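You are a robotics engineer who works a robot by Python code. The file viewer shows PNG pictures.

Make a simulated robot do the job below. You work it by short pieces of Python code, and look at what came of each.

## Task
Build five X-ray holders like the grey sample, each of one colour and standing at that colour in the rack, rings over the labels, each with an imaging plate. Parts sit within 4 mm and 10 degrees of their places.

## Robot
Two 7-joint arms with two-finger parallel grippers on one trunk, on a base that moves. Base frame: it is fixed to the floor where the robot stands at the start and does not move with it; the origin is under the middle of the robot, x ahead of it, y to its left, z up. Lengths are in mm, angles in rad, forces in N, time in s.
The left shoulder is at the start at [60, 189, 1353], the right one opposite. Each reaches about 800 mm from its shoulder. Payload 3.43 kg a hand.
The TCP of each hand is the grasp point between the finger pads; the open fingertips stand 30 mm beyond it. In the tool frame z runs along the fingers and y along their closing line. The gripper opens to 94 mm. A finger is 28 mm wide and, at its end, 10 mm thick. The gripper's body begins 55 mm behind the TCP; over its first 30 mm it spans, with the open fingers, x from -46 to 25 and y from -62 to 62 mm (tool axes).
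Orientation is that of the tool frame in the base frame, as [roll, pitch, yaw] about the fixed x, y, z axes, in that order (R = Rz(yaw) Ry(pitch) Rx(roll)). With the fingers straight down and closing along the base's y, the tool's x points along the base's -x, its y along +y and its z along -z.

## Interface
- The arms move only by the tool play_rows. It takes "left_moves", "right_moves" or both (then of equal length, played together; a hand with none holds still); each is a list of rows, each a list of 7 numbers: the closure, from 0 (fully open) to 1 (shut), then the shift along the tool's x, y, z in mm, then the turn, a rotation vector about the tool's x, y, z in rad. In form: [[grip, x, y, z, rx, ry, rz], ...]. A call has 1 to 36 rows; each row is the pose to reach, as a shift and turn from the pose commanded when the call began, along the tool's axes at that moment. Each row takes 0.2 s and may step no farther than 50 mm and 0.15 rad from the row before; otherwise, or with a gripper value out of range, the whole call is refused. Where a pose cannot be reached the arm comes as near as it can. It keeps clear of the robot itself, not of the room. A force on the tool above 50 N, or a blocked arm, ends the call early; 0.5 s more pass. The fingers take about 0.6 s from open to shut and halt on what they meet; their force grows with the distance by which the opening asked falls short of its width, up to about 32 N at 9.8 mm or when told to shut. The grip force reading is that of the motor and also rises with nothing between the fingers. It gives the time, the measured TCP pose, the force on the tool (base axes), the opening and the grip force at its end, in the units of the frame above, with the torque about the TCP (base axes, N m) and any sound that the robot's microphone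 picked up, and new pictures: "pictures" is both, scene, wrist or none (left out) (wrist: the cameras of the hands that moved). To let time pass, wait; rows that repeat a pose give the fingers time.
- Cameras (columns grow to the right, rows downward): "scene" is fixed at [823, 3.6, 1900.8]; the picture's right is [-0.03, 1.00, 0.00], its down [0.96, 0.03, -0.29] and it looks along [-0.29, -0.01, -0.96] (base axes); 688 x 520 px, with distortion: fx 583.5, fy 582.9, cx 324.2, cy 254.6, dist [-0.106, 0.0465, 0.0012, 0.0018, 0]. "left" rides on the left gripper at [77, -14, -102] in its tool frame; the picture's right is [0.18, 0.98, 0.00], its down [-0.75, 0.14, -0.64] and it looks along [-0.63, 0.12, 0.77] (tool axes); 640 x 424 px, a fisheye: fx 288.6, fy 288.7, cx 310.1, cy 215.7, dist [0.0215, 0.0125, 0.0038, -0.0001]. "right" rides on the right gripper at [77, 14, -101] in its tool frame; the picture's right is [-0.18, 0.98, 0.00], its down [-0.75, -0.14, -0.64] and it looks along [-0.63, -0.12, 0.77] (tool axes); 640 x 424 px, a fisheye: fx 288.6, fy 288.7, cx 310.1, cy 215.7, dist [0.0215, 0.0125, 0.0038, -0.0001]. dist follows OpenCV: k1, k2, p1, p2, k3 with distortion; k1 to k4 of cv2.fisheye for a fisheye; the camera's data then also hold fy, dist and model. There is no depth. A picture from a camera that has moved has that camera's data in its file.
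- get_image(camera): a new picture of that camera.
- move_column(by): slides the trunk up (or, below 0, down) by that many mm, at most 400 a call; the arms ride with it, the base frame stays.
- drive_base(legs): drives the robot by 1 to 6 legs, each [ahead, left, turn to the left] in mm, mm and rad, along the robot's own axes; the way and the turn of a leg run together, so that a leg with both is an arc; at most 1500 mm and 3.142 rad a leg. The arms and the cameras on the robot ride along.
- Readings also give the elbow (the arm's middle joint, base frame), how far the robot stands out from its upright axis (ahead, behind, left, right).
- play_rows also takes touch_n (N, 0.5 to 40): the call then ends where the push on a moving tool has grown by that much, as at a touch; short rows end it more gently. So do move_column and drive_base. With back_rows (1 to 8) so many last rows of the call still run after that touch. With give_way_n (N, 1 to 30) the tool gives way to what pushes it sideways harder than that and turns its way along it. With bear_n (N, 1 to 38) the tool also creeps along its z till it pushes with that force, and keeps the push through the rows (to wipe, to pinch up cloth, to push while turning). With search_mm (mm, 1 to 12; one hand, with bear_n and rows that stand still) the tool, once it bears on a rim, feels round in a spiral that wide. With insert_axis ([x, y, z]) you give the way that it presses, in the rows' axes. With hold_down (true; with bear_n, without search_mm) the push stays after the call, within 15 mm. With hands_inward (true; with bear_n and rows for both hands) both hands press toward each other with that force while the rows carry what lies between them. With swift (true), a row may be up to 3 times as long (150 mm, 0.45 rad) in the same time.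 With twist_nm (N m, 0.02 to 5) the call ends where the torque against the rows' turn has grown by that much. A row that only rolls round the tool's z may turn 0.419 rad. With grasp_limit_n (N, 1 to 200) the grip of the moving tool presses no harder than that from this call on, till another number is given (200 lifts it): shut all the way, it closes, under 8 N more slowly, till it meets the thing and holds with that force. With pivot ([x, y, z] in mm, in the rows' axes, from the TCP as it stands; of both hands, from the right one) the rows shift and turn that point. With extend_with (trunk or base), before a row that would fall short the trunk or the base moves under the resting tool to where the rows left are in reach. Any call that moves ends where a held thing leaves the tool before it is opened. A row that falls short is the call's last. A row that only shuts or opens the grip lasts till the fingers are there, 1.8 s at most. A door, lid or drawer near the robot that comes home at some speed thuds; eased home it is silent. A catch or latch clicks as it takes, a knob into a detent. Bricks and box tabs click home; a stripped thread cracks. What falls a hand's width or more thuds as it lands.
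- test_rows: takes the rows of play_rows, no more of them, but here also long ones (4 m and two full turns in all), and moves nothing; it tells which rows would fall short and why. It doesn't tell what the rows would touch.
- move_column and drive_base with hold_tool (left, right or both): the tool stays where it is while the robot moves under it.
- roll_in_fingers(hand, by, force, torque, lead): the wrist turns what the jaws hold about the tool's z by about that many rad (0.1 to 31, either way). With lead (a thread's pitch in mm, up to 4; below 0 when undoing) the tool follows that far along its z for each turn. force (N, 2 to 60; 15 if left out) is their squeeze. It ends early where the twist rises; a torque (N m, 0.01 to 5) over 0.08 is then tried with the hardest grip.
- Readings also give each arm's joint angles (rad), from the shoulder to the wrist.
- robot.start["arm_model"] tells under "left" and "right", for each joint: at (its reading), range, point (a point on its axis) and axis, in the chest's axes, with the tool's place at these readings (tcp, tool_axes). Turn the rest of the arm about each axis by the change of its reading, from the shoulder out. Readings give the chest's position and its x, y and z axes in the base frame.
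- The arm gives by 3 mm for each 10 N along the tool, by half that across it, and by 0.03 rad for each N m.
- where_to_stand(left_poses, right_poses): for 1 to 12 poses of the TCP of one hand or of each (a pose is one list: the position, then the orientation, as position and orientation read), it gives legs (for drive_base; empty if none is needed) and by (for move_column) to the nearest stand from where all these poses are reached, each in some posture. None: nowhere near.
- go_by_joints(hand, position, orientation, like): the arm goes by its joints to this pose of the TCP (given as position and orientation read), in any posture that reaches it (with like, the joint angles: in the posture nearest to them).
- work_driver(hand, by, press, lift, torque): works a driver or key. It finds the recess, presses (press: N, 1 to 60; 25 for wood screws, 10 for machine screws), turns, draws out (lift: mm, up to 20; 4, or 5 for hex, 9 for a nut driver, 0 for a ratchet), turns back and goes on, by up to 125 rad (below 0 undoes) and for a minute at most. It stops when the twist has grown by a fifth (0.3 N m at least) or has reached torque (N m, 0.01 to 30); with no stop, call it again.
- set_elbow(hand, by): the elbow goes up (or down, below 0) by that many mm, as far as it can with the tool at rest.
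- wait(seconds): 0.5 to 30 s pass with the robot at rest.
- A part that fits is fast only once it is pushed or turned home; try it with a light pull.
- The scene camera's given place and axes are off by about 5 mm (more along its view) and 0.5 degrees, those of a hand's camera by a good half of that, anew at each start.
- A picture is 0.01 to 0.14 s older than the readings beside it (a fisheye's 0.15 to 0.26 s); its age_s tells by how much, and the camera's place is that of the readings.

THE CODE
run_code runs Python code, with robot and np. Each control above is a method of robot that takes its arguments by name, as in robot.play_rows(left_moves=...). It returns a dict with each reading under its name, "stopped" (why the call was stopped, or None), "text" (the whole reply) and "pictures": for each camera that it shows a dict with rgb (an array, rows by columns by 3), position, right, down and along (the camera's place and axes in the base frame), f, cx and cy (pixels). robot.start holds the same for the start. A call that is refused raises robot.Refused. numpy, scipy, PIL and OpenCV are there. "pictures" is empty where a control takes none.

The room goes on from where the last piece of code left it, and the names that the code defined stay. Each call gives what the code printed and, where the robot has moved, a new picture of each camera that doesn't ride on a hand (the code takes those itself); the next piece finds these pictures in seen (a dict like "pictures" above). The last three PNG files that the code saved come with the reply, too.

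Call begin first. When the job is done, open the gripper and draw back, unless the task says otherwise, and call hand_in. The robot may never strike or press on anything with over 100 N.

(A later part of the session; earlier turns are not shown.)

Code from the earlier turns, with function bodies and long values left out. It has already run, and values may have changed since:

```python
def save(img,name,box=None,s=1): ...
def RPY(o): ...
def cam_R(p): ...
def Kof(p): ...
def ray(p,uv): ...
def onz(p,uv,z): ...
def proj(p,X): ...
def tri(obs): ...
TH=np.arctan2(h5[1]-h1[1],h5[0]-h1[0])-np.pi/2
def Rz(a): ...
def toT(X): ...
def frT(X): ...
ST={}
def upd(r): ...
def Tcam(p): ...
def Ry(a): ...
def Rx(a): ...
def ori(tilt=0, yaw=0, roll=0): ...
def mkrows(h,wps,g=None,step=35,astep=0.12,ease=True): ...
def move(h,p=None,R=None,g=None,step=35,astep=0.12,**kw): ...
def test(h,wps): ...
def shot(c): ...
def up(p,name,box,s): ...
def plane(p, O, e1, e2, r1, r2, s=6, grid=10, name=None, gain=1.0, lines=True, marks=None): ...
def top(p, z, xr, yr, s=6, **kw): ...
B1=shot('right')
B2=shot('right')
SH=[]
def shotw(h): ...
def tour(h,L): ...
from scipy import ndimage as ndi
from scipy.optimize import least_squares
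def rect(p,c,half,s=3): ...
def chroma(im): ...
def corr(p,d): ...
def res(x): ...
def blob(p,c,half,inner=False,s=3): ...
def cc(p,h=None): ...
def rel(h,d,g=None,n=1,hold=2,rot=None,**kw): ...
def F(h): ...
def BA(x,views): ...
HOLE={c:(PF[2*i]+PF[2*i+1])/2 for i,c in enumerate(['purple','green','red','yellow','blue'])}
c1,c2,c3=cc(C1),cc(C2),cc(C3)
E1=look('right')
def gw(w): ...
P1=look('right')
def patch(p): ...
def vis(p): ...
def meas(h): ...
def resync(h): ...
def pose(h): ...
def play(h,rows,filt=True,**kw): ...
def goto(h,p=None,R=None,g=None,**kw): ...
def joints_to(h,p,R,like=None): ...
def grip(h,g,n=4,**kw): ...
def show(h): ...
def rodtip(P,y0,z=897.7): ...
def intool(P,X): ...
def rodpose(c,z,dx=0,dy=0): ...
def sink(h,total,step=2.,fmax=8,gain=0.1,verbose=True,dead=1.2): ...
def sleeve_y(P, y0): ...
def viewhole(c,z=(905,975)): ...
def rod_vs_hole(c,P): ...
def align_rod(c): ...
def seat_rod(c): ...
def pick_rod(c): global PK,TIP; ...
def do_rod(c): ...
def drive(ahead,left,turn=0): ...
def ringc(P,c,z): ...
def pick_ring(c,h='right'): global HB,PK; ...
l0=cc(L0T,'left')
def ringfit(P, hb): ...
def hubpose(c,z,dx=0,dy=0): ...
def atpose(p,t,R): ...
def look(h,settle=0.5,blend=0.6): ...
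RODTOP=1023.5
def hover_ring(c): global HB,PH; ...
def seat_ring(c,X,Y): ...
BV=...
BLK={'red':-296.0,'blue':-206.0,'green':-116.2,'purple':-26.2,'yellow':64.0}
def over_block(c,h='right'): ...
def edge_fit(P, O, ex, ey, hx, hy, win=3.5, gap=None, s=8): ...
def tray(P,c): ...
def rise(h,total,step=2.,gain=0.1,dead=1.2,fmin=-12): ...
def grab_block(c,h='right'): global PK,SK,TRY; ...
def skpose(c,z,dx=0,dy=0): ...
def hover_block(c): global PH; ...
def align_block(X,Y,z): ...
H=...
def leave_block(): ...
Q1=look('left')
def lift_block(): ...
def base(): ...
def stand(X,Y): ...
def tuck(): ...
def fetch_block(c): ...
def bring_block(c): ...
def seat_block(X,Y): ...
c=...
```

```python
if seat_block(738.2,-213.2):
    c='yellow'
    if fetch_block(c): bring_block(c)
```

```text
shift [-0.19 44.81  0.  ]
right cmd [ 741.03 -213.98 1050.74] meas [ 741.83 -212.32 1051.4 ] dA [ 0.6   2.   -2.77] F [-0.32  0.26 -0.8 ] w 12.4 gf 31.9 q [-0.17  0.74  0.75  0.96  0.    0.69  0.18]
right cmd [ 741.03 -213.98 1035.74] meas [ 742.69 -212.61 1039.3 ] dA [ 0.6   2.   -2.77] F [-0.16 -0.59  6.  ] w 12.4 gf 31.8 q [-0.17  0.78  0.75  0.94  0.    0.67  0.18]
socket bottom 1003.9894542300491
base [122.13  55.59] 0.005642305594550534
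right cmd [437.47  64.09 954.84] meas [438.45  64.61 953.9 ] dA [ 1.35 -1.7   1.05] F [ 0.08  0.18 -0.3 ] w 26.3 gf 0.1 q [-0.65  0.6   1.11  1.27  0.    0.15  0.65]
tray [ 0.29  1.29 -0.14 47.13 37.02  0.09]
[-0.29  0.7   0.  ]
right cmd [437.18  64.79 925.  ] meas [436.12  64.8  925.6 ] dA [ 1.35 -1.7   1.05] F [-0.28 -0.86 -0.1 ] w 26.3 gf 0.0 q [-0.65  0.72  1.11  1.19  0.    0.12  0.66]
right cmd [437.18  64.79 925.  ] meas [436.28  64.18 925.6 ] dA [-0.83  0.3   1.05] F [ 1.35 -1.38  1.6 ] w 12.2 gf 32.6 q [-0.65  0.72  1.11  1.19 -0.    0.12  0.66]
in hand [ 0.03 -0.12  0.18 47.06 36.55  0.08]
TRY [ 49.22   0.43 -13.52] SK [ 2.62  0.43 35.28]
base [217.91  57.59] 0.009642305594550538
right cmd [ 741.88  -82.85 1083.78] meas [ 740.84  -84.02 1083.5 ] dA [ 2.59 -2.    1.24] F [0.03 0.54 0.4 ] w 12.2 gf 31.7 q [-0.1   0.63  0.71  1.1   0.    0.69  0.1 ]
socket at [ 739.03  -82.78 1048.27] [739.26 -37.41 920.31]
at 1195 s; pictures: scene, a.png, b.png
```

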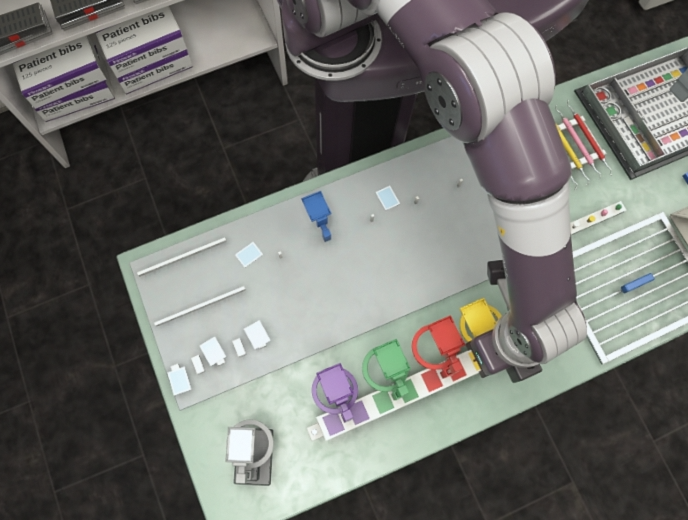

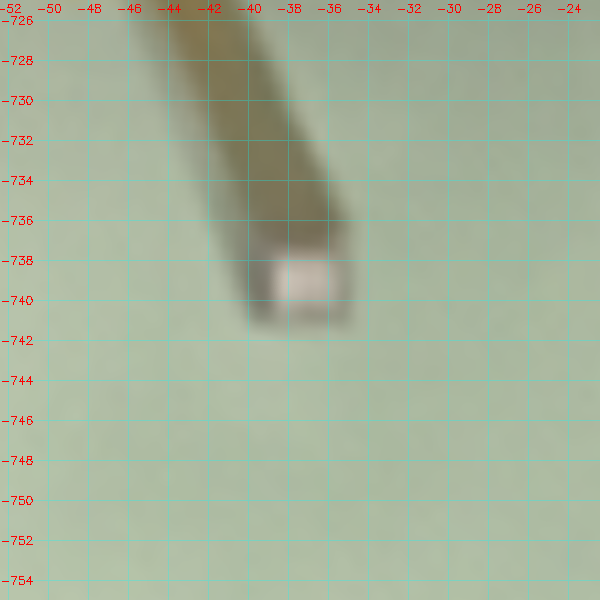

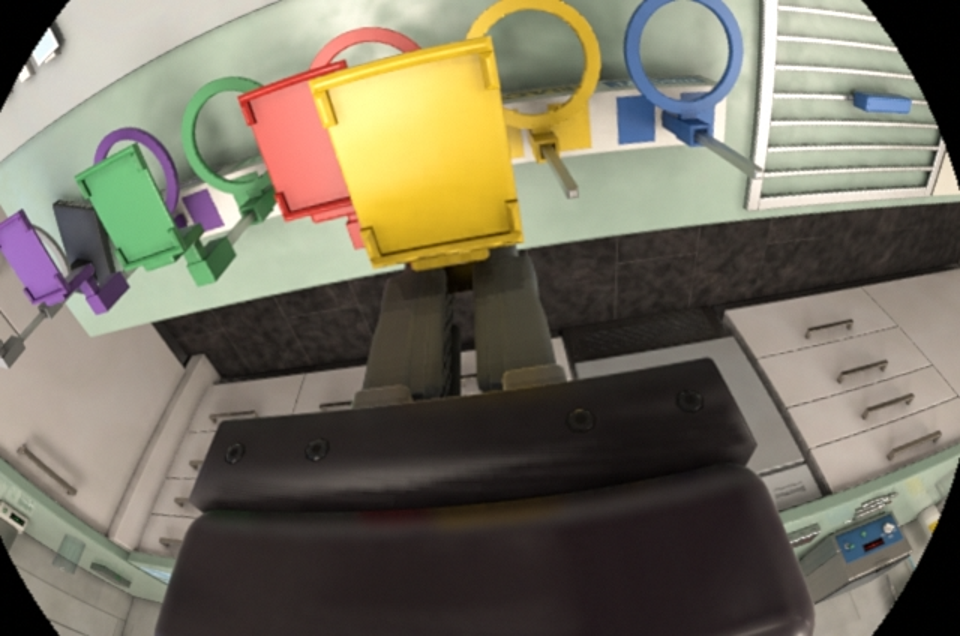

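```python
if seat_block(738.9,-37.3):
    c='blue'
    if fetch_block(c): bring_block(c)
```

```text
shift [ 0.27 45.47  0.  ]
right cmd [ 742.15  -37.24 1051.01] meas [ 742.53  -38.18 1051.7 ] dA [-0.59 -0.    1.23] F [0.13 0.05 0.  ] w 12.2 gf 32.0 q [-0.2   0.75  0.69  1.03  0.    0.67  0.21]
right cmd [ 742.15  -37.24 1037.01] meas [ 741.83  -37.31 1039.9 ] dA [-0.59 -0.    1.23] F [-0.53 -0.2   8.1 ] w 12.2 gf 32.0 q [-0.2   0.79  0.69  1.01  0.    0.66  0.2 ]
socket bottom 1004.621437152057
base [ 134.72 -105.82] 0.013642305594550541
right cmd [ 437.3 -206.   955. ] meas [ 436.05 -205.71  954.3 ] dA [-5.59  4.    0.25] F [ 0.81 -0.15 -0.6 ] w 26.3 gf 0.1 q [-0.34  0.32  1.39  1.37 -0.05  0.07  0.4 ]
tray [ 0.42  1.71  0.14 46.77 36.6   0.08]
[0.7  1.14 0.  ]
right cmd [ 438.   -204.86  925.  ] meas [ 436.55 -207.26  924.6 ] dA [-5.59  4.    0.25] F [-0.08  1.03 -0.3 ] w 26.3 gf 0.1 q [-0.34  0.44  1.42  1.25 -0.08  0.04  0.43]
right cmd [ 438.   -204.86  925.  ] meas [ 437.76 -206.05  925.3 ] dA [-1.59  2.   -0.76] F [ 1.52 -0.04  1.  ] w 12.2 gf 32.4 q [-0.34  0.45  1.42  1.24 -0.03  0.04  0.38]
in hand [-0.31 -0.07 -0.2  46.81 36.14  0.1 ]
TRY [ 50.41   0.66 -13.36] SK [ 3.81  0.66 35.44]
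base [220.18  61.61] 0.013642305594550541
right cmd [ 742.92    4.69 1083.94] meas [ 742.14    4.54 1083.2 ] dA [-1.59 -1.    4.23] F [-0.13 -0.05  0.  ] w 12.2 gf 32.0 q [-0.25  0.67  0.71  1.   -0.    0.76  0.26]
socket at [ 739.06    5.33 1048.51] [739.11  50.35 920.37]
at 1268 s; pictures: scene, a.png, b.png
```

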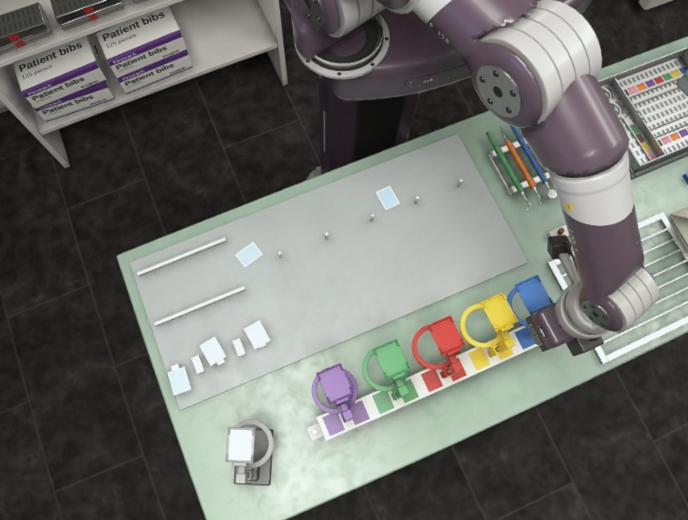

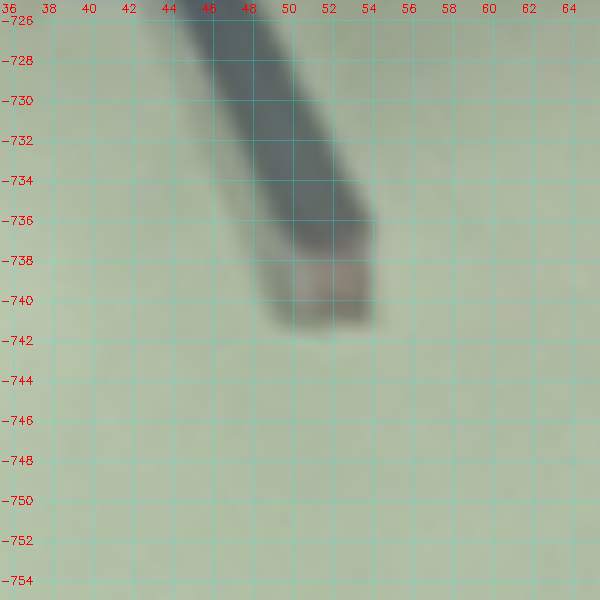

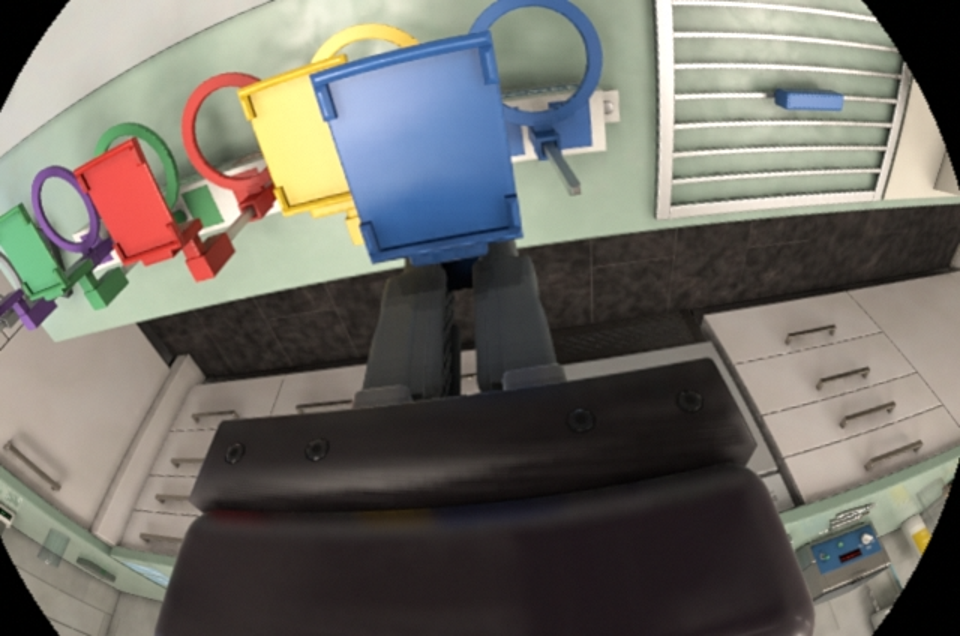

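```python
if seat_block(738.7,51.4):
    move('right',(620,pose('right')[0][1],1125),ori(0)); tuck(); stand(170,-200)
    goto('right',(600,-420,990),ori(0),g=0); V1=look('right')
    goto('right',(610,-500,990),ori(0)); V2=look('right')
    goto('right',(540,-460,990),ori(0)); V3=look('right'); show('right')
    save(np.vstack([top(v,897,(525,610),(-565,-355),6,grid=5) for v in (V1,V2,V3)]),'a.png')
    save(V3['rgb'],'b.png',s=2)
```

```text
shift [ 0.04 46.28  0.  ]
right cmd [ 742.96   51.2  1050.92] meas [ 742.4    51.58 1050.6 ] dA [-1.59 -1.    4.23] F [ 0.15  0.81 -0.3 ] w 12.2 gf 31.9 q [-0.34  0.81  0.67  0.9  -0.    0.76  0.35]
right cmd [ 742.96   51.2  1037.92] meas [ 741.47   50.25 1038.7 ] dA [-1.59 -3.    4.23] F [ 0.65 -0.74  5.2 ] w 12.2 gf 31.7 q [-0.34  0.84  0.66  0.89 -0.    0.74  0.35]
socket bottom 1003.2528144871329
base [ 170.71 -191.18] 0.01264230559455054
right cmd [ 540.02 -460.    990.25] meas [ 540.21 -460.06  991.7 ] dA [-1.35  0.85  1.05] F [ 0.5   1.09 -0.1 ] w 93.9 gf 0.0 q [ 0.28  0.45  1.08  1.42 -0.01  0.19 -0.25]
at 1310 s; pictures: scene, a.png, b.png
```

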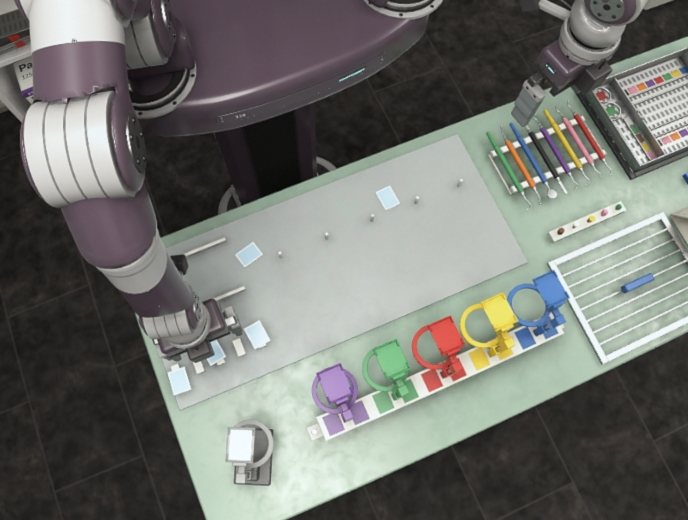

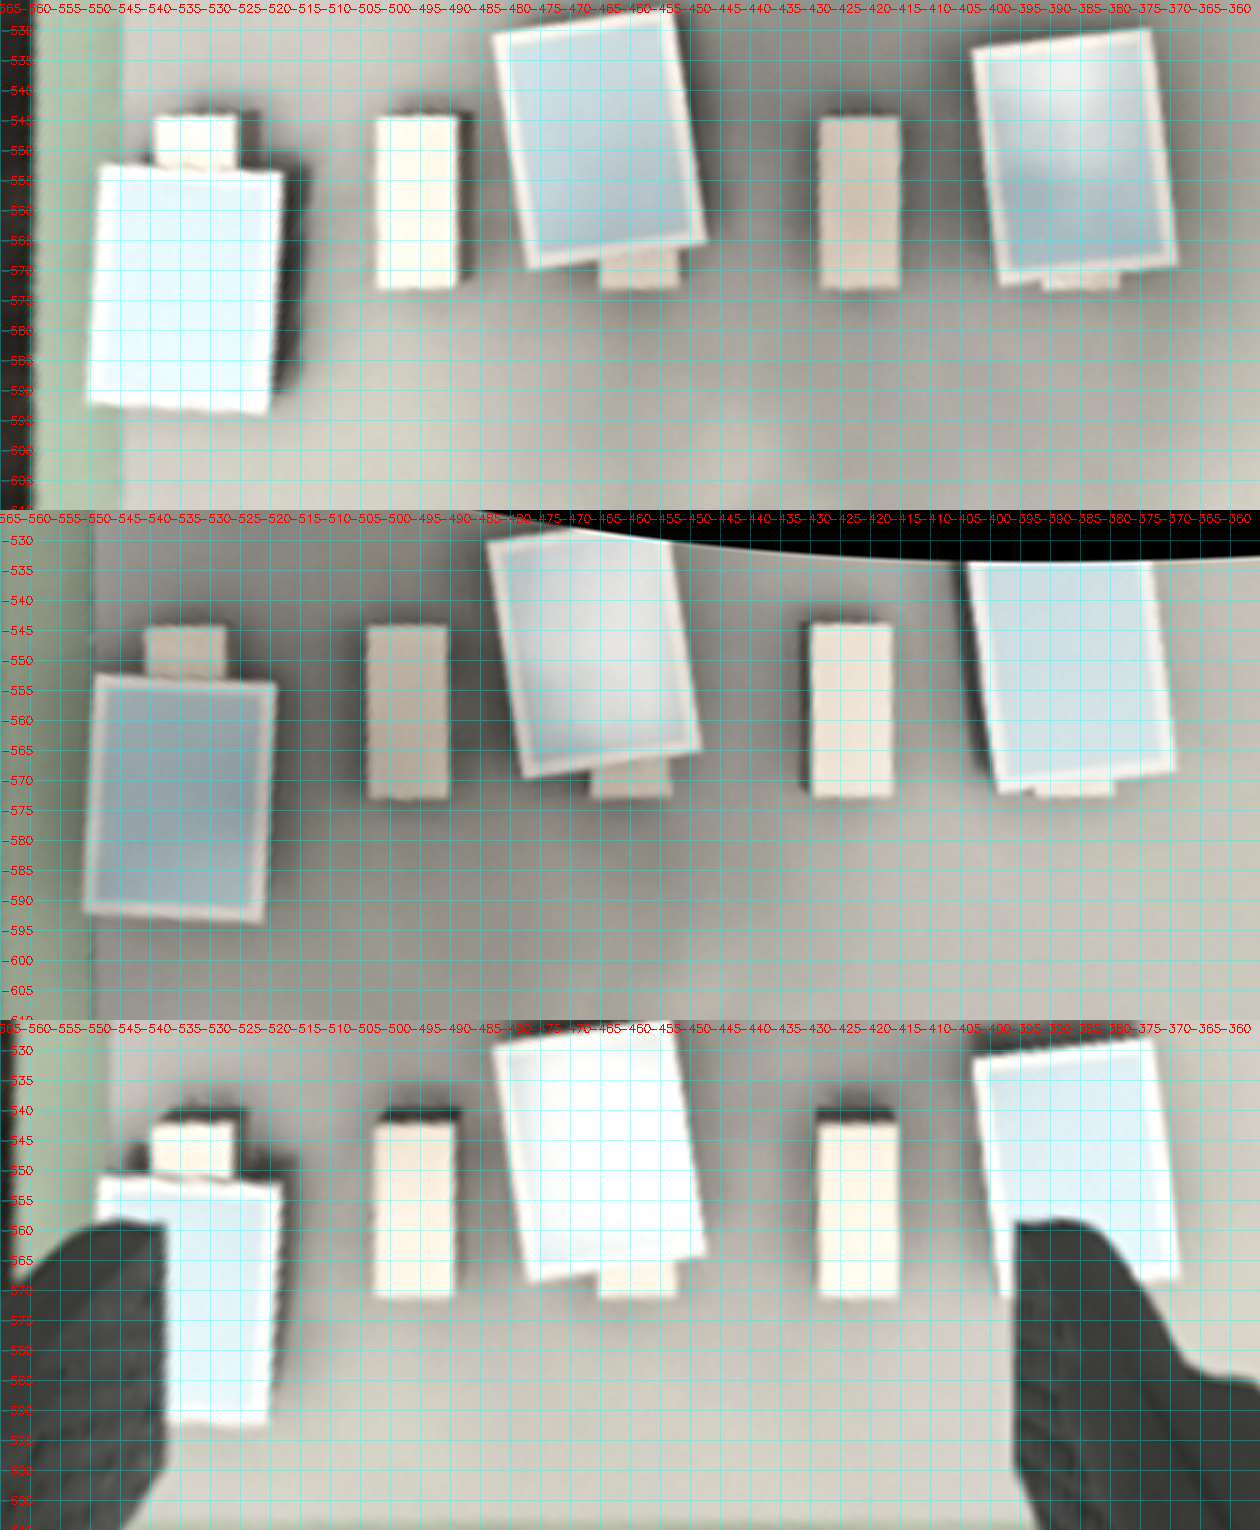

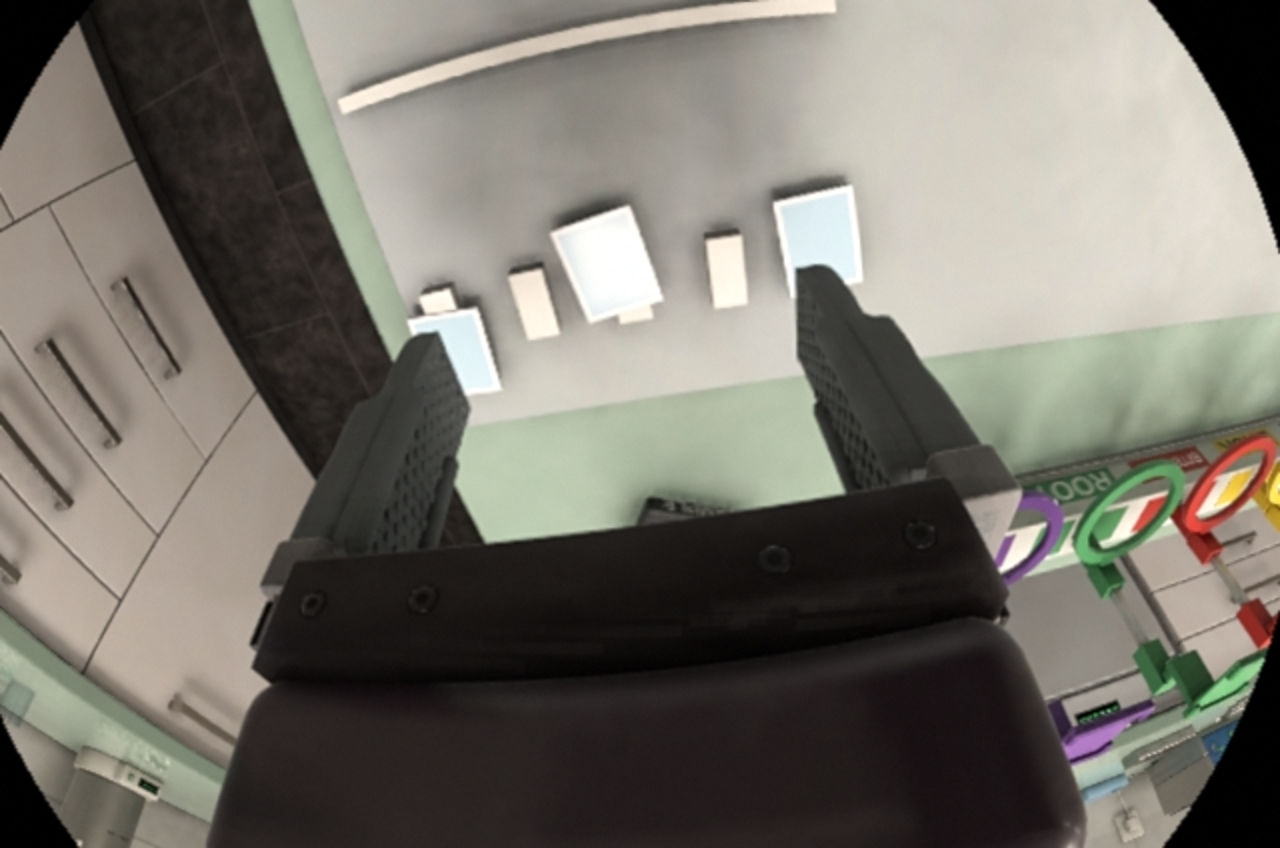

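```python
def axes(a):
    a=np.radians(a); return np.array([np.cos(a),np.sin(a),0]),np.array([-np.sin(a),np.cos(a),0])
def bright_fit(P,O,ex,ey,hx=20.5,hy=15.5,win=2.5,s=8,sides=(1,1,1,1),skip=None):
    # outer edge of a white-bordered plate: brightness falls outward
    M=win+2; f=plane(P,O,ex,-np.asarray(ey,float),(-hx-M,hx+M),(-hy-M,hy+M),s,grid=0).astype(np.float32).min(2)
    rr=np.arange(-win,win,.1);pts=[]
    def prof(xs,ys):
        v=ndi.map_coordinates(f,[(ys+hy+M)*s,(xs+hx+M)*s],order=1); g=-np.gradient(ndi.gaussian_filter1d(v,3)); k=np.argmax(g)
        return rr[k] if 2<k<len(rr)-3 and g[k]>0.8 else None
    for sg in(-1,1):
        for t in np.arange(-hy+2.5,hy-2.4,.7):
            r=prof(sg*(hx+rr),t+0*rr)
            if r is not None: pts.append((0,sg,sg*(hx+r),t))
        for t in np.arange(-hx+2.5,hx-2.4,.7):
            if skip and skip[0]<t<skip[1]: continue
            r=prof(t+0*rr,sg*(hy+rr))
            if r is not None: pts.append((1,sg,t,sg*(hy+r)))
    pts=np.array(pts)
    def res(x):
        c,s_=np.cos(x[2]),np.sin(x[2]);u=(pts[:,2]-x[0])*c+(pts[:,3]-x[1])*s_;v=-(pts[:,2]-x[0])*s_+(pts[:,3]-x[1])*c
        return np.r_[np.where(pts[:,0]==0,pts[:,1]*u-x[3],pts[:,1]*v-x[4]),0.05*(x[3]-hx),0.05*(x[4]-hy)]
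    so=least_squares(res,[0,0,0,hx,hy],loss='cauchy',f_scale=.3);x=so.x
    return np.array([x[0],x[1],np.degrees(x[2]),2*x[3],2*x[4],np.median(abs(so.fun)),len(pts)])
def plate_fit(P,c,a,it=2,**kw):
    c=np.array(c,float)
    for i in range(it):
        ex,ey=axes(a); x=bright_fit(P,c,ex,ey,**kw); c=c+x[0]*ex+x[1]*ey; a+=x[2]
    return c,a,x[3:]
PL={1:((551,-386,894),6.5),2:((548,-465.5,894),9),3:((573.5,-535,894),-3),4:((407.5,-346,886.5),-74.5),5:((405,-66,886.5),0)}
b1,b2=cc(B1,'right'),cc(B2,'right')
for k,vs in {1:[V1,b2,c1],2:[V1,V3,b2,c1],3:[V1,V2,b2],4:[E1,P1,c1,c2],5:[BV[0],cc(SH[14]),l0]}.items():
    for v in vs:
        try:
            c_,a_,x=plate_fit(v,*PL[k],it=3); d=c_-v['position']; print(k,c_,round(a_,1),x,'slope',d[:2]/-d[2],'h',round(-d[2]))
        except Exception as e: print(k,e)
save(np.hstack([top(BV[0],886.5,(370,450),(-110,-20),6,grid=5),top(P1,886.5,(370,450),(-390,-285),6,grid=5)]),'a.png')
```

```text
1 [ 551.5  -385.62  894.  ] 6.6 [ 40.49  30.75   0.06 180.  ] slope [0.15 0.1 ] h 200
1 [ 550.27 -383.28  894.  ] 6.8 [ 40.42  30.72   0.06 180.  ] slope [0.15 0.22] h 190
1 [ 551.58 -386.31  894.  ] 7.1 [ 41.52  27.26   0.15 179.  ] slope [0.88 0.24] h 201
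2 [ 548.32 -466.03  894.  ] 8.6 [ 40.34  30.82   0.07 180.  ] slope [ 0.13 -0.3 ] h 200
2 [ 547.74 -465.49  894.  ] 8.5 [ 40.66  30.7    0.06 179.  ] slope [ 0.43 -0.1 ] h 200
2 [ 547.21 -463.52  894.  ] 8.7 [ 40.19  30.64   0.03 180.  ] slope [ 0.13 -0.21] h 190
2 [ 548.14 -465.16  894.  ] 8.6 [ 41.31  31.08   0.13 163.  ] slope [ 0.86 -0.16] h 201
3 [ 573.89 -536.16  894.  ] -3.4 [ 40.41  31.07   0.08 180.  ] slope [ 0.26 -0.65] h 200
3 [ 573.66 -535.97  894.  ] -3.1 [ 40.39  30.81   0.1  180.  ] slope [ 0.21 -0.25] h 199
3 [ 572.58 -533.06  894.  ] -3.0 [ 40.07  30.73   0.07 180.  ] slope [ 0.27 -0.57] h 190
4 [ 408.2  -345.76  886.5 ] -75.4 [ 40.6   30.57   0.08 180.  ] slope [0.3  0.37] h 207
4 [ 407.79 -347.11  886.5 ] -75.2 [ 40.29  30.44   0.05 180.  ] slope [-0.09  0.52] h 186
4 [ 408.26 -345.83  886.5 ] -75.4 [ 40.52  30.41   0.05 180.  ] slope [0.16 0.42] h 209
4 [ 408.13 -346.52  886.5 ] -75.3 [ 40.25  30.31   0.06 180.  ] slope [ 0.46 -0.27] h 219
5 [405.54 -66.09 886.5 ] 3.2 [40.3  31.    0.06 74.  ] slope [ 0.05 -0.09] h 236
5 [404.59 -68.67 886.5 ] 2.8 [ 40.67  30.91   0.14 180.  ] slope [0.21 0.29] h 253
5 [404.19 -70.29 886.5 ] 2.8 [ 40.89  31.15   0.27 180.  ] slope [0.39 0.11] h 396
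at 1310 s; pictures: a.png
```

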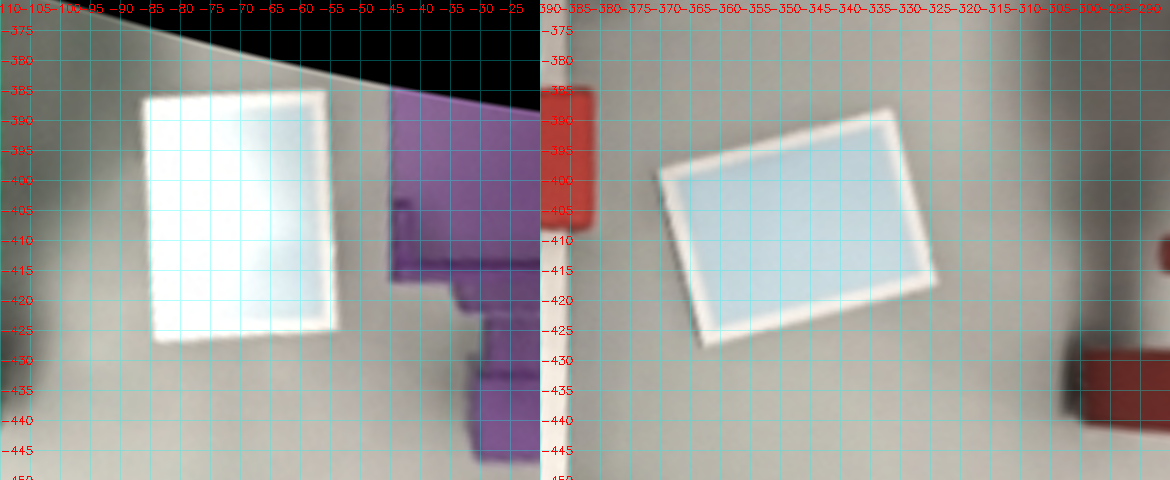

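```python
PL={1:((551.3,-385.8,894),6.6),2:((548.1,-465.6,894),8.6),3:((573.7,-536,894),-3.2),4:((408.1,-346.2,886.5),-75.3),5:((405.5,-69.8,886.5),2.9)}
move('right',(558,-423.5,980),ori(0),g=0.97); goto('right',(558,-423.5,940),ori(0),step=10); goto('right',(558,-423.5,932),ori(0),step=3); goto('right',(558,-423.5,926),ori(0),step=3)
sink('right',8,0.5,fmax=2.5)
rel('right',(0,0,6),filt=False); goto('right',(558,-423.5,960),ori(0),step=10)
```

```text
0.5 [ 558.  -423.5  925.5] [ 557.74 -424.09  925.5 ] [-0.83  0.6   0.1 ] [0.04 0.01 0.  ]
1.0 [ 558.  -423.5  925. ] [ 557.78 -424.    925.5 ] [-0.72 -1.1  -0.6 ] [0.02 0.   0.03]
1.5 [ 558.  -423.5  924.5] [ 557.56 -424.23  923.6 ] [-0.83 -0.61 -0.1 ] [-0.05  0.02  0.01]
2.0 [ 558.  -423.5  924. ] [ 558.4  -422.63  923.5 ] [ 0.1  -0.27  0.9 ] [ 0.02  0.   -0.01]
2.5 [ 558.  -423.5  923.5] [ 558.4  -422.63  923.5 ] [-0.06 -0.85  0.4 ] [-0.01  0.02  0.01]
3.0 [ 558.  -423.5  923. ] [ 558.6  -424.37  922.1 ] [-0.16 -0.59 -0.7 ] [ 0.    0.01 -0.03]
3.5 [ 558.  -423.5  922.5] [ 559.28 -423.36  922.  ] [-0.33  0.48  1.1 ] [-0.03  0.03 -0.03]
4.0 [ 558.  -423.5  922. ] [ 559.19 -423.54  921.8 ] [1.86 0.47 1.7 ] [ 0.06 -0.02  0.01]
4.5 [ 558.19 -423.5   921.5 ] [ 559.19 -423.54  921.8 ] [0.99 1.2  1.5 ] [-0.01  0.    0.  ]
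5.0 [ 558.19 -423.5   921.  ] [ 559.33 -423.49  921.8 ] [1.   0.75 5.7 ] [-0.02  0.08  0.01]
at 1330 s; pictures: scene
```

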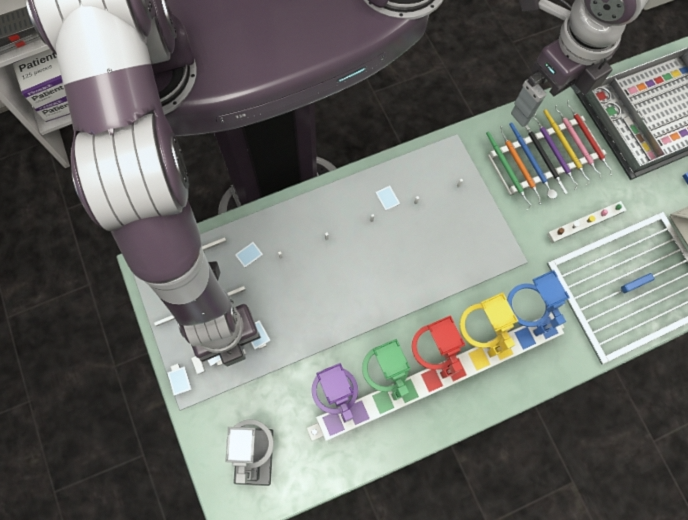

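```python
def over_plate(k,w=37,h='right'):
    global PC,PA
    c0,a=PL[k];R=ori(0,a);zt=c0[2]+28.3-0   # TCP z with the tips level with the plate's underside
    Z=lambda z:np.array([c0[0],c0[1],z])
    t=test(h,[(Z(1010),R),(Z(zt-1),R)])
    if not t.startswith('every'): print(t); return False
    move(h,Z(1010),R,g=gw(w)); goto(h,Z(zt+40),R,step=15); goto(h,Z(zt+28),R,step=4); goto(h,Z(zt+22),R,step=3)
    for i in range(3):
        P=look(h); c,a2,x=plate_fit(P,c0,a,it=3); ex,ey=axes(a2)
        yawt=np.degrees(np.arctan2(-P['R'][1,0],-P['R'][0,0]))
        d=c-P['tcp']-0.45*ey; d[2]=0; print('plate',c,a2,x,'shift',d,'dyaw',a2-yawt)
        if np.linalg.norm(d)>5 or abs(a2-yawt)>4 or x[3]<100: return False
        if np.linalg.norm(d)<0.5 and abs(a2-yawt)<0.5: break
        rel(h,d,rot=(0,0,np.radians(a2-yawt)),hold=3,filt=False)
    PC,PA=c,a2; return True
def lower_to(z,h='right',step=3):
    p,R=pose(h); rows=mkrows(h,[((p[0],p[1],z),R)],step=step); play(h,rows+rows[-1:]*3,filt=False)
if over_plate(1):
    lower_to(925); sink('right',3.7,0.75,fmax=2.5)
    Pa=look('right')
    grip('right',1,8,grasp_limit_n=6,filt=False); show('right')
    Pb=look('right')
    save(np.hstack([Pa['rgb'][70:260,200:420],Pb['rgb'][70:260,200:420]]),'a.png',s=3.5)
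```

```text
plate [ 550.91 -384.97  894.  ] 6.91001794797784 [ 40.58  30.57   0.09 180.  ] shift [0.12 0.72 0.  ] dyaw 0.2245668815399462
plate [ 551.44 -384.82  894.  ] 7.0269237493708845 [ 40.53  30.57   0.09 180.  ] shift [0.08 0.07 0.  ] dyaw 0.2067324469289309
0.8 [ 551.25 -385.26  924.25] [ 551.05 -385.53  925.7 ] [0.16 0.59 0.  ] [ 0.02 -0.01 -0.04]
1.5 [ 551.25 -385.26  923.5 ] [ 551.47 -387.26  924.2 ] [0.22 0.23 0.9 ] [-0.01  0.04  0.  ]
2.2 [ 551.25 -385.26  922.75] [ 549.95 -386.01  922.7 ] [0.81 1.06 0.5 ] [ 0.01 -0.02  0.04]
3.0 [ 551.25 -385.26  922.  ] [ 550.16 -385.78  920.8 ] [ 0.22  0.23 -1.3 ] [-0.04  0.04  0.  ]
3.7 [ 551.25 -385.26  921.3 ] [ 551.8  -384.11  920.8 ] [ 0.2   0.68 -0.2 ] [ 0.   -0.02  0.  ]
right cmd [ 551.25 -385.26  921.3 ] meas [ 551.   -385.39  921.6 ] dA [-1.04  4.46 -1.33] F [-1.02 -0.3   2.2 ] w 30.3 gf 8.1 q [ 0.04  0.69  1.08  1.25  0.    0.12 -0.14]
at 1350 s; pictures: scene, a.png
```

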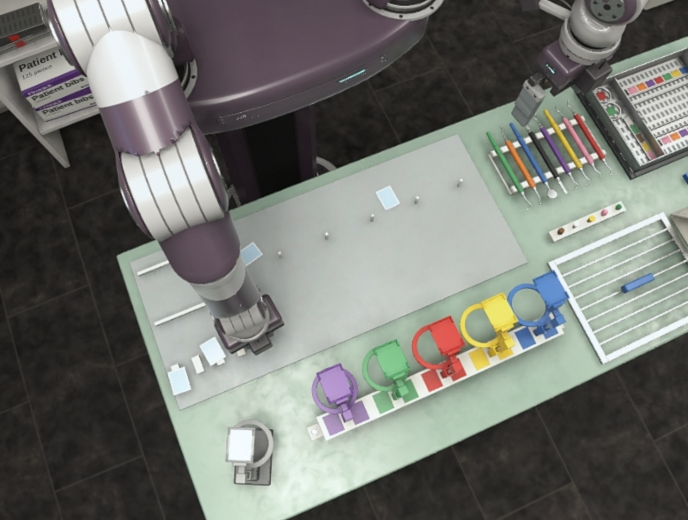

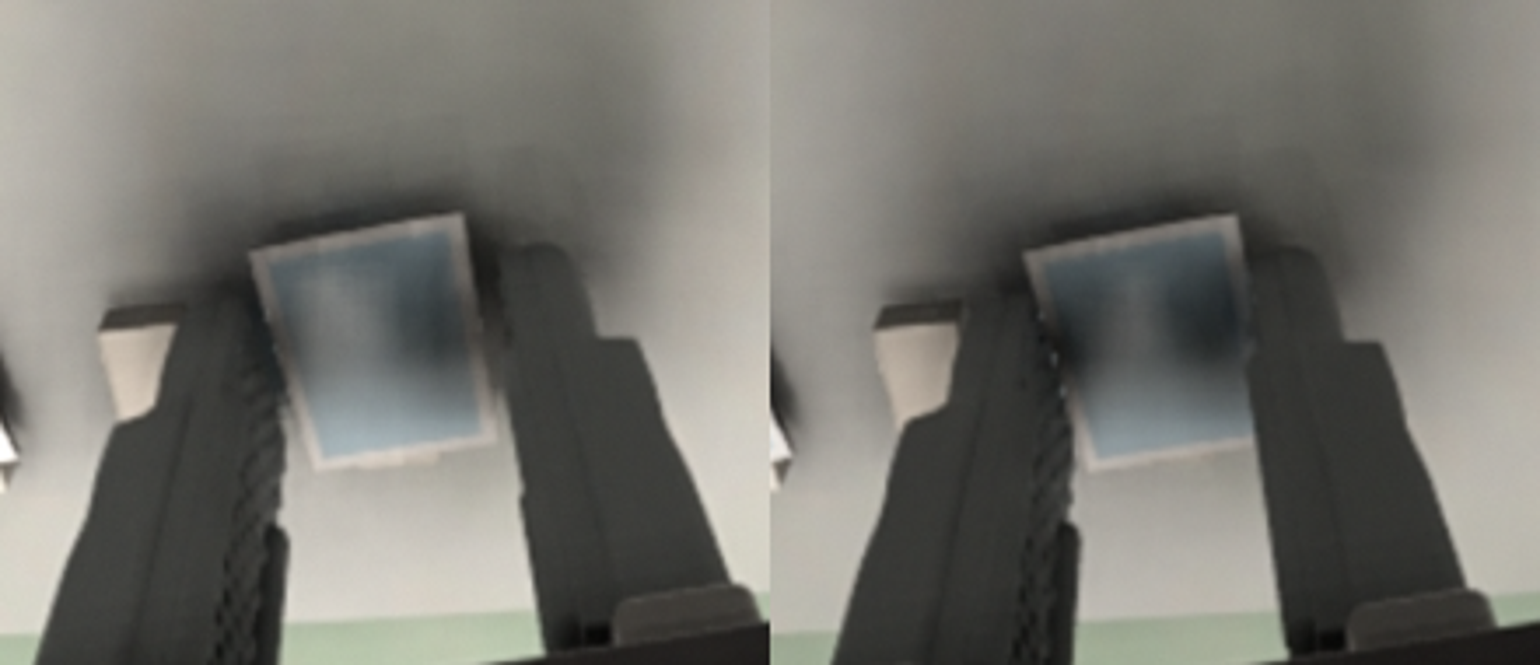

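```python
def lift_plate(zp,h='right'):
    global PLT,PLA
    m=pose(h)[0]; PLT=np.array([0,0.45,m[2]-zp])
    rel(h,(0,0,6),n=4,filt=False); p,R=pose(h); move(h,p+[0,0,40],R,step=10)
    return inhand(h)
def inhand(h='right'):
    global PLT,PLA,PI
    PI=P=look(h)
    for i in range(2):
        x=bright_fit(P,P['tcp']+P['R']@PLT,-P['R'][:,0],P['R'][:,1],hx=20.25,hy=15.3); PLT=PLT+np.array([-x[0],x[1],0])
    PLA=x[2]; print('in hand',PLT,x,'w',ST[h+'_gripper_width'])
    return 29<ST[h+'_gripper_width']<32
TRZ=1052.3
def hover_tray(c):
    global TC,TA,PH
    H=HOLE[c]; wp=[((600,H[1]-20,1130),ori(0)),((700,H[1]-44,1130),ori(0)),((700,H[1]-44,1105),ori(0)),((690,H[1],1078),ori(0))]
    t=test('right',wp)
    if not t.startswith('every'): print(t); return False
    move('right',*wp[0]); move('right',*wp[1]); goto('right',*wp[2],step=6); goto('right',*wp[2])
    PH=P=look('right'); TC=np.array([690.5,H[1],TRZ]);TA=0
    for i in range(3):
        ex,ey=axes(TA); x=edge_fit(P,TC,ex,ey,23.6,18.5,gap=12.5); TC=TC+x[0]*ex+x[1]*ey; TA+=x[2]
    print('tray',TC,TA,x); 
    top(P,TRZ,(655,745),(H[1]-30,H[1]+30),10,grid=5,name='a.png'); save(P['rgb'],'b.png',s=1.5)
    return True
if lift_plate(894):
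    save(plane(PI,PI['tcp']+PI['R']@PLT,PI['R'][:,1],PI['R'][:,0],(-25,25),(-30,30),10,grid=5),'c.png')
    p,R=pose('right'); move('right',(p[0],p[1],1125),ori(0)); hover_tray('purple')
```

```text
in hand [-1.42 -1.26 27.3 ] [  0.49  -0.3   -0.04  43.32  28.78   0.12 128.  ] w 30.3
tray [ 690.13 -302.   1052.3 ] 0.1379126164102846 [-0.03 -0.01 -0.05 47.57 36.65  0.11]
at 1362 s; pictures: scene, c.png, a.png, b.png
```

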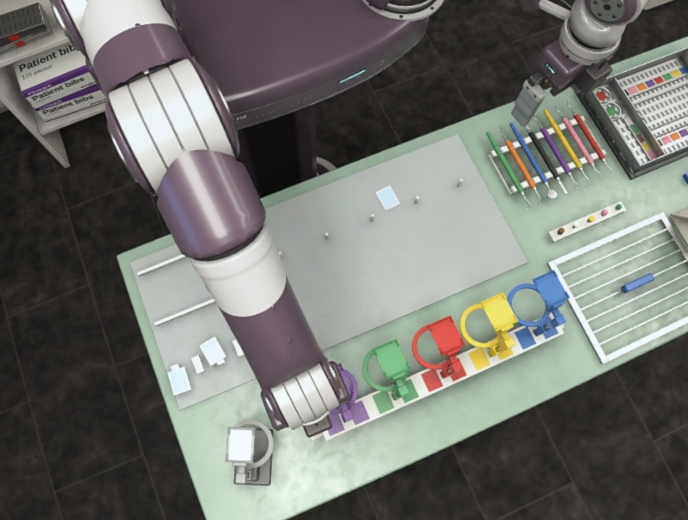

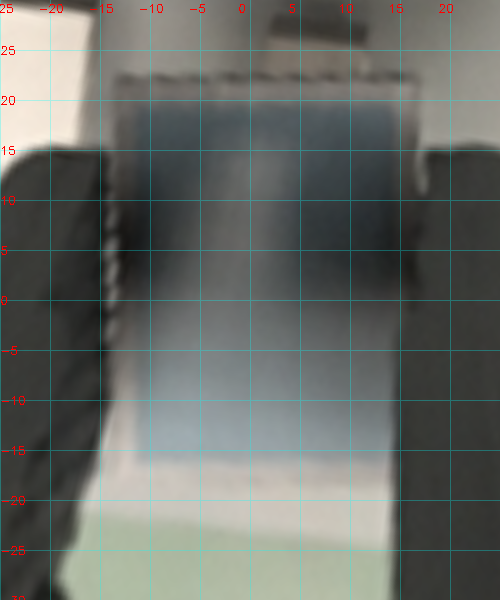

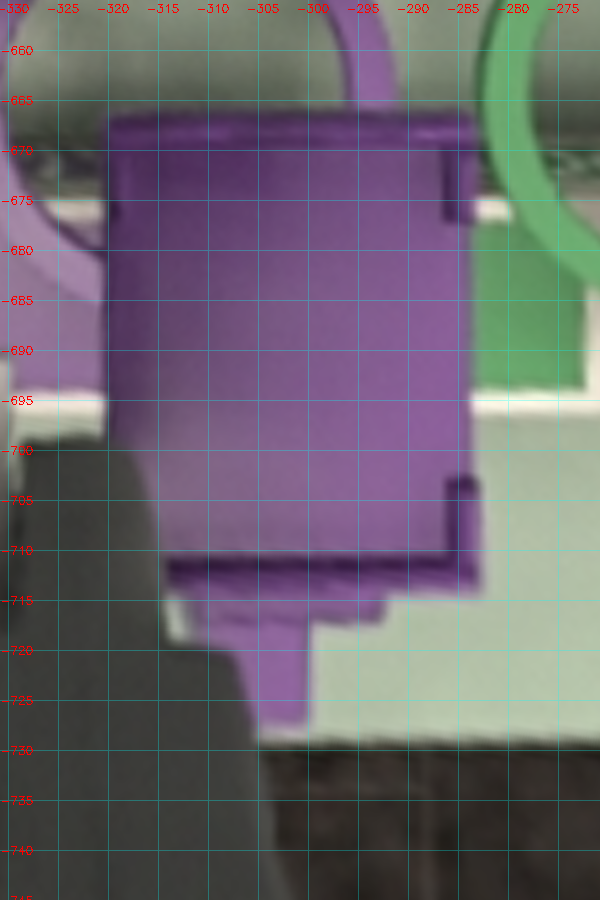

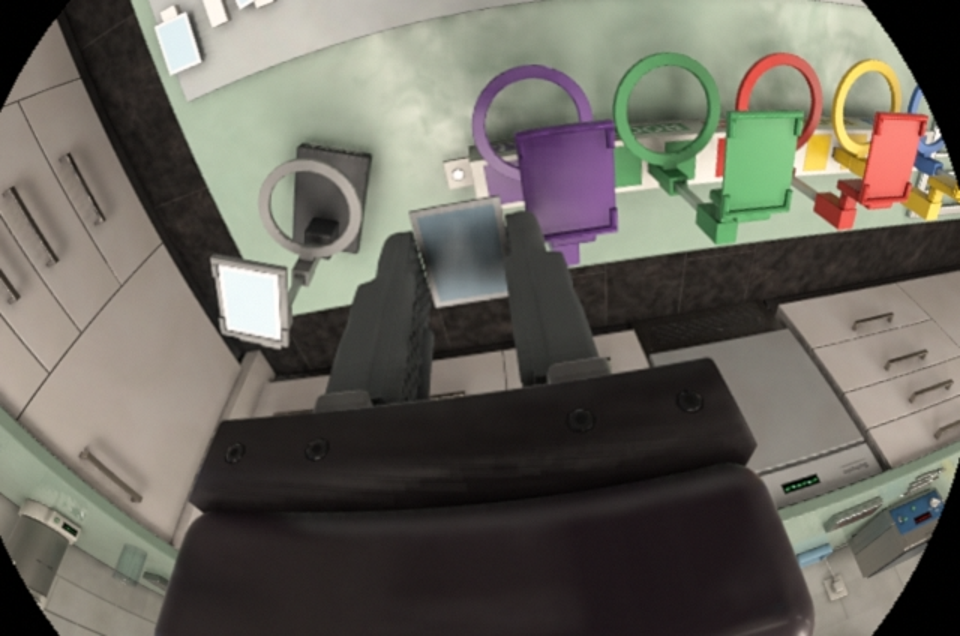

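```python
PLT=np.array([0.2,0.45,27.3]);PLA=0
def over_tray(z=1090):
    pl=PH['tcp']+PH['R']@PLT; p,R=pose('right'); d=TC-pl; d[2]=0
    yawt=np.degrees(np.arctan2(-PH['R'][1,0],-PH['R'][0,0])); R2=Rz(np.radians(TA-yawt-PLA))@R
    rows=mkrows('right',[(p+d,R2),((p[0]+d[0],p[1]+d[1],z),R2)],step=6); play('right',rows+rows[-1:]*2,filt=False)
def viewtray(z,P=None,s=12):
    P=P or look('right'); return top(P,z,(round(TC[0])-30,round(TC[0])+30),(round(TC[1])-25,round(TC[1])+25),s,grid=5,gain=1.5,lines=False)
over_tray(1088); a=viewtray(TRZ)
sink('right',9,0.5,fmax=1.6)
b=viewtray(TRZ); save(np.hstack([a,b]),'a.png')
```

```text
0.5 [ 690.27 -301.87 1087.5 ] [ 691.07 -301.82 1089.7 ] [ 0.42 -0.52 -0.1 ] [-0.01 -0.02 -0.04]
1.0 [ 690.27 -301.87 1087.  ] [ 690.03 -302.89 1088.1 ] [-0.01  0.22  0.3 ] [-0.02 -0.    0.  ]
1.5 [ 690.27 -301.87 1086.5 ] [ 690.03 -302.89 1088.1 ] [ 0.27 -0.12  0.5 ] [ 0.03  0.01 -0.02]
2.0 [ 690.27 -301.87 1086.  ] [ 690.52 -301.57 1086.7 ] [-0.63  0.07 -0.4 ] [-0.03 -0.04  0.  ]
2.5 [ 690.27 -301.87 1085.5 ] [ 690.52 -301.57 1086.7 ] [-0.31  0.03  0.5 ] [-0.02 -0.01 -0.01]
3.0 [ 690.27 -301.87 1085.  ] [ 690.97 -301.56 1085.9 ] [-0.14  0.17 -0.4 ] [-0.   -0.03  0.01]
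3.5 [ 690.27 -301.87 1084.5 ] [ 689.4  -301.39 1085.3 ] [ 0.82 -0.37 -0.1 ] [-0.01  0.    0.03]
4.0 [ 690.27 -301.87 1084.  ] [ 689.4  -301.39 1085.3 ] [-0.41  0.08  0.  ] [-0.02  0.03  0.02]
4.5 [ 690.27 -301.87 1083.5 ] [ 692.26 -301.38 1084.1 ] [ 0.51 -0.56  0.4 ] [ 0.   -0.01  0.01]
5.0 [ 690.27 -301.87 1083.  ] [ 690.86 -302.28 1082.8 ] [ 0.19 -0.31  0.3 ] [-0.    0.01  0.03]
5.5 [ 690.27 -301.87 1082.5 ] [ 690.63 -302.06 1082.9 ] [ 0.22  0.01 -0.1 ] [ 0.   -0.02 -0.02]
6.0 [ 690.27 -301.87 1082.  ] [ 690.88 -301.52 1082.9 ] [-0.18  1.29  1.6 ] [-0.03 -0.02 -0.02]
6.5 [ 690.27 -301.74 1081.5 ] [ 690.6  -301.39 1082.7 ] [ 0.05 -0.13  1.7 ] [-0.02 -0.   -0.02]
at 1379 s; pictures: scene, a.png
```

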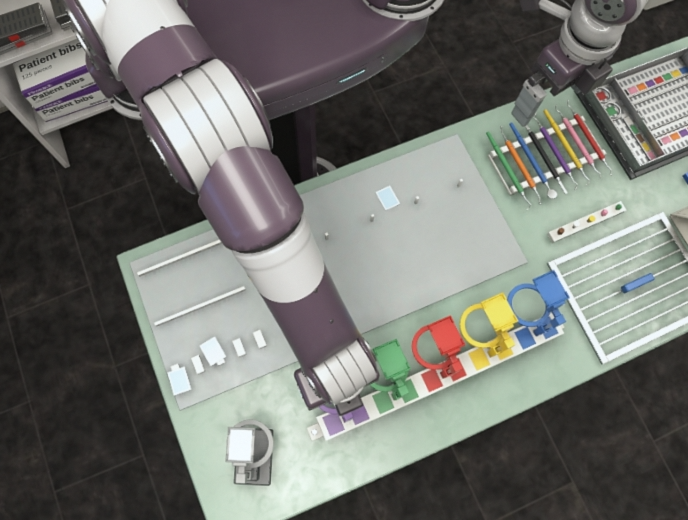

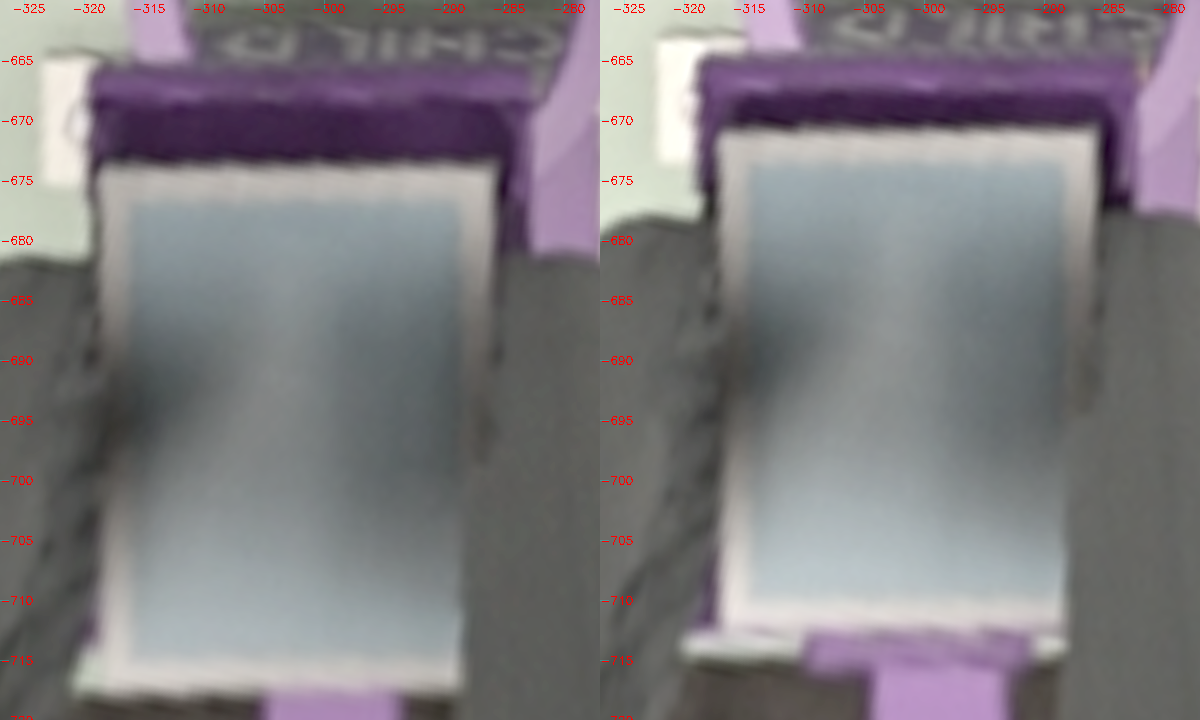

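```python
rel('right',(0,0,1.2),filt=False); rel('right',(-0.8,0.3,0),hold=3,filt=False)
a=viewtray(TRZ)
grip('right',gw(36),6,filt=False); show('right')
b=viewtray(TRZ)
rel('right',(0,0,8),n=4,filt=False); p,R=pose('right'); goto('right',p+[25,-10,25],R,g=gw(70),step=10)
P=look('right'); c_=viewtray(TRZ,P)
save(np.hstack([a,b,c_]),'a.png'); save(P['rgb'],'b.png',s=1.5)
```

```text
right cmd [ 689.47 -301.44 1082.7 ] meas [ 690.06 -302.35 1083.  ] dA [-1.6   0.99 -1.88] F [ 0.31 -0.03  0.5 ] w 36.5 gf 0.1 q [-0.15  0.64  0.66  1.13 -0.    0.71  0.17]
at 1387 s; pictures: scene, a.png, b.png
```

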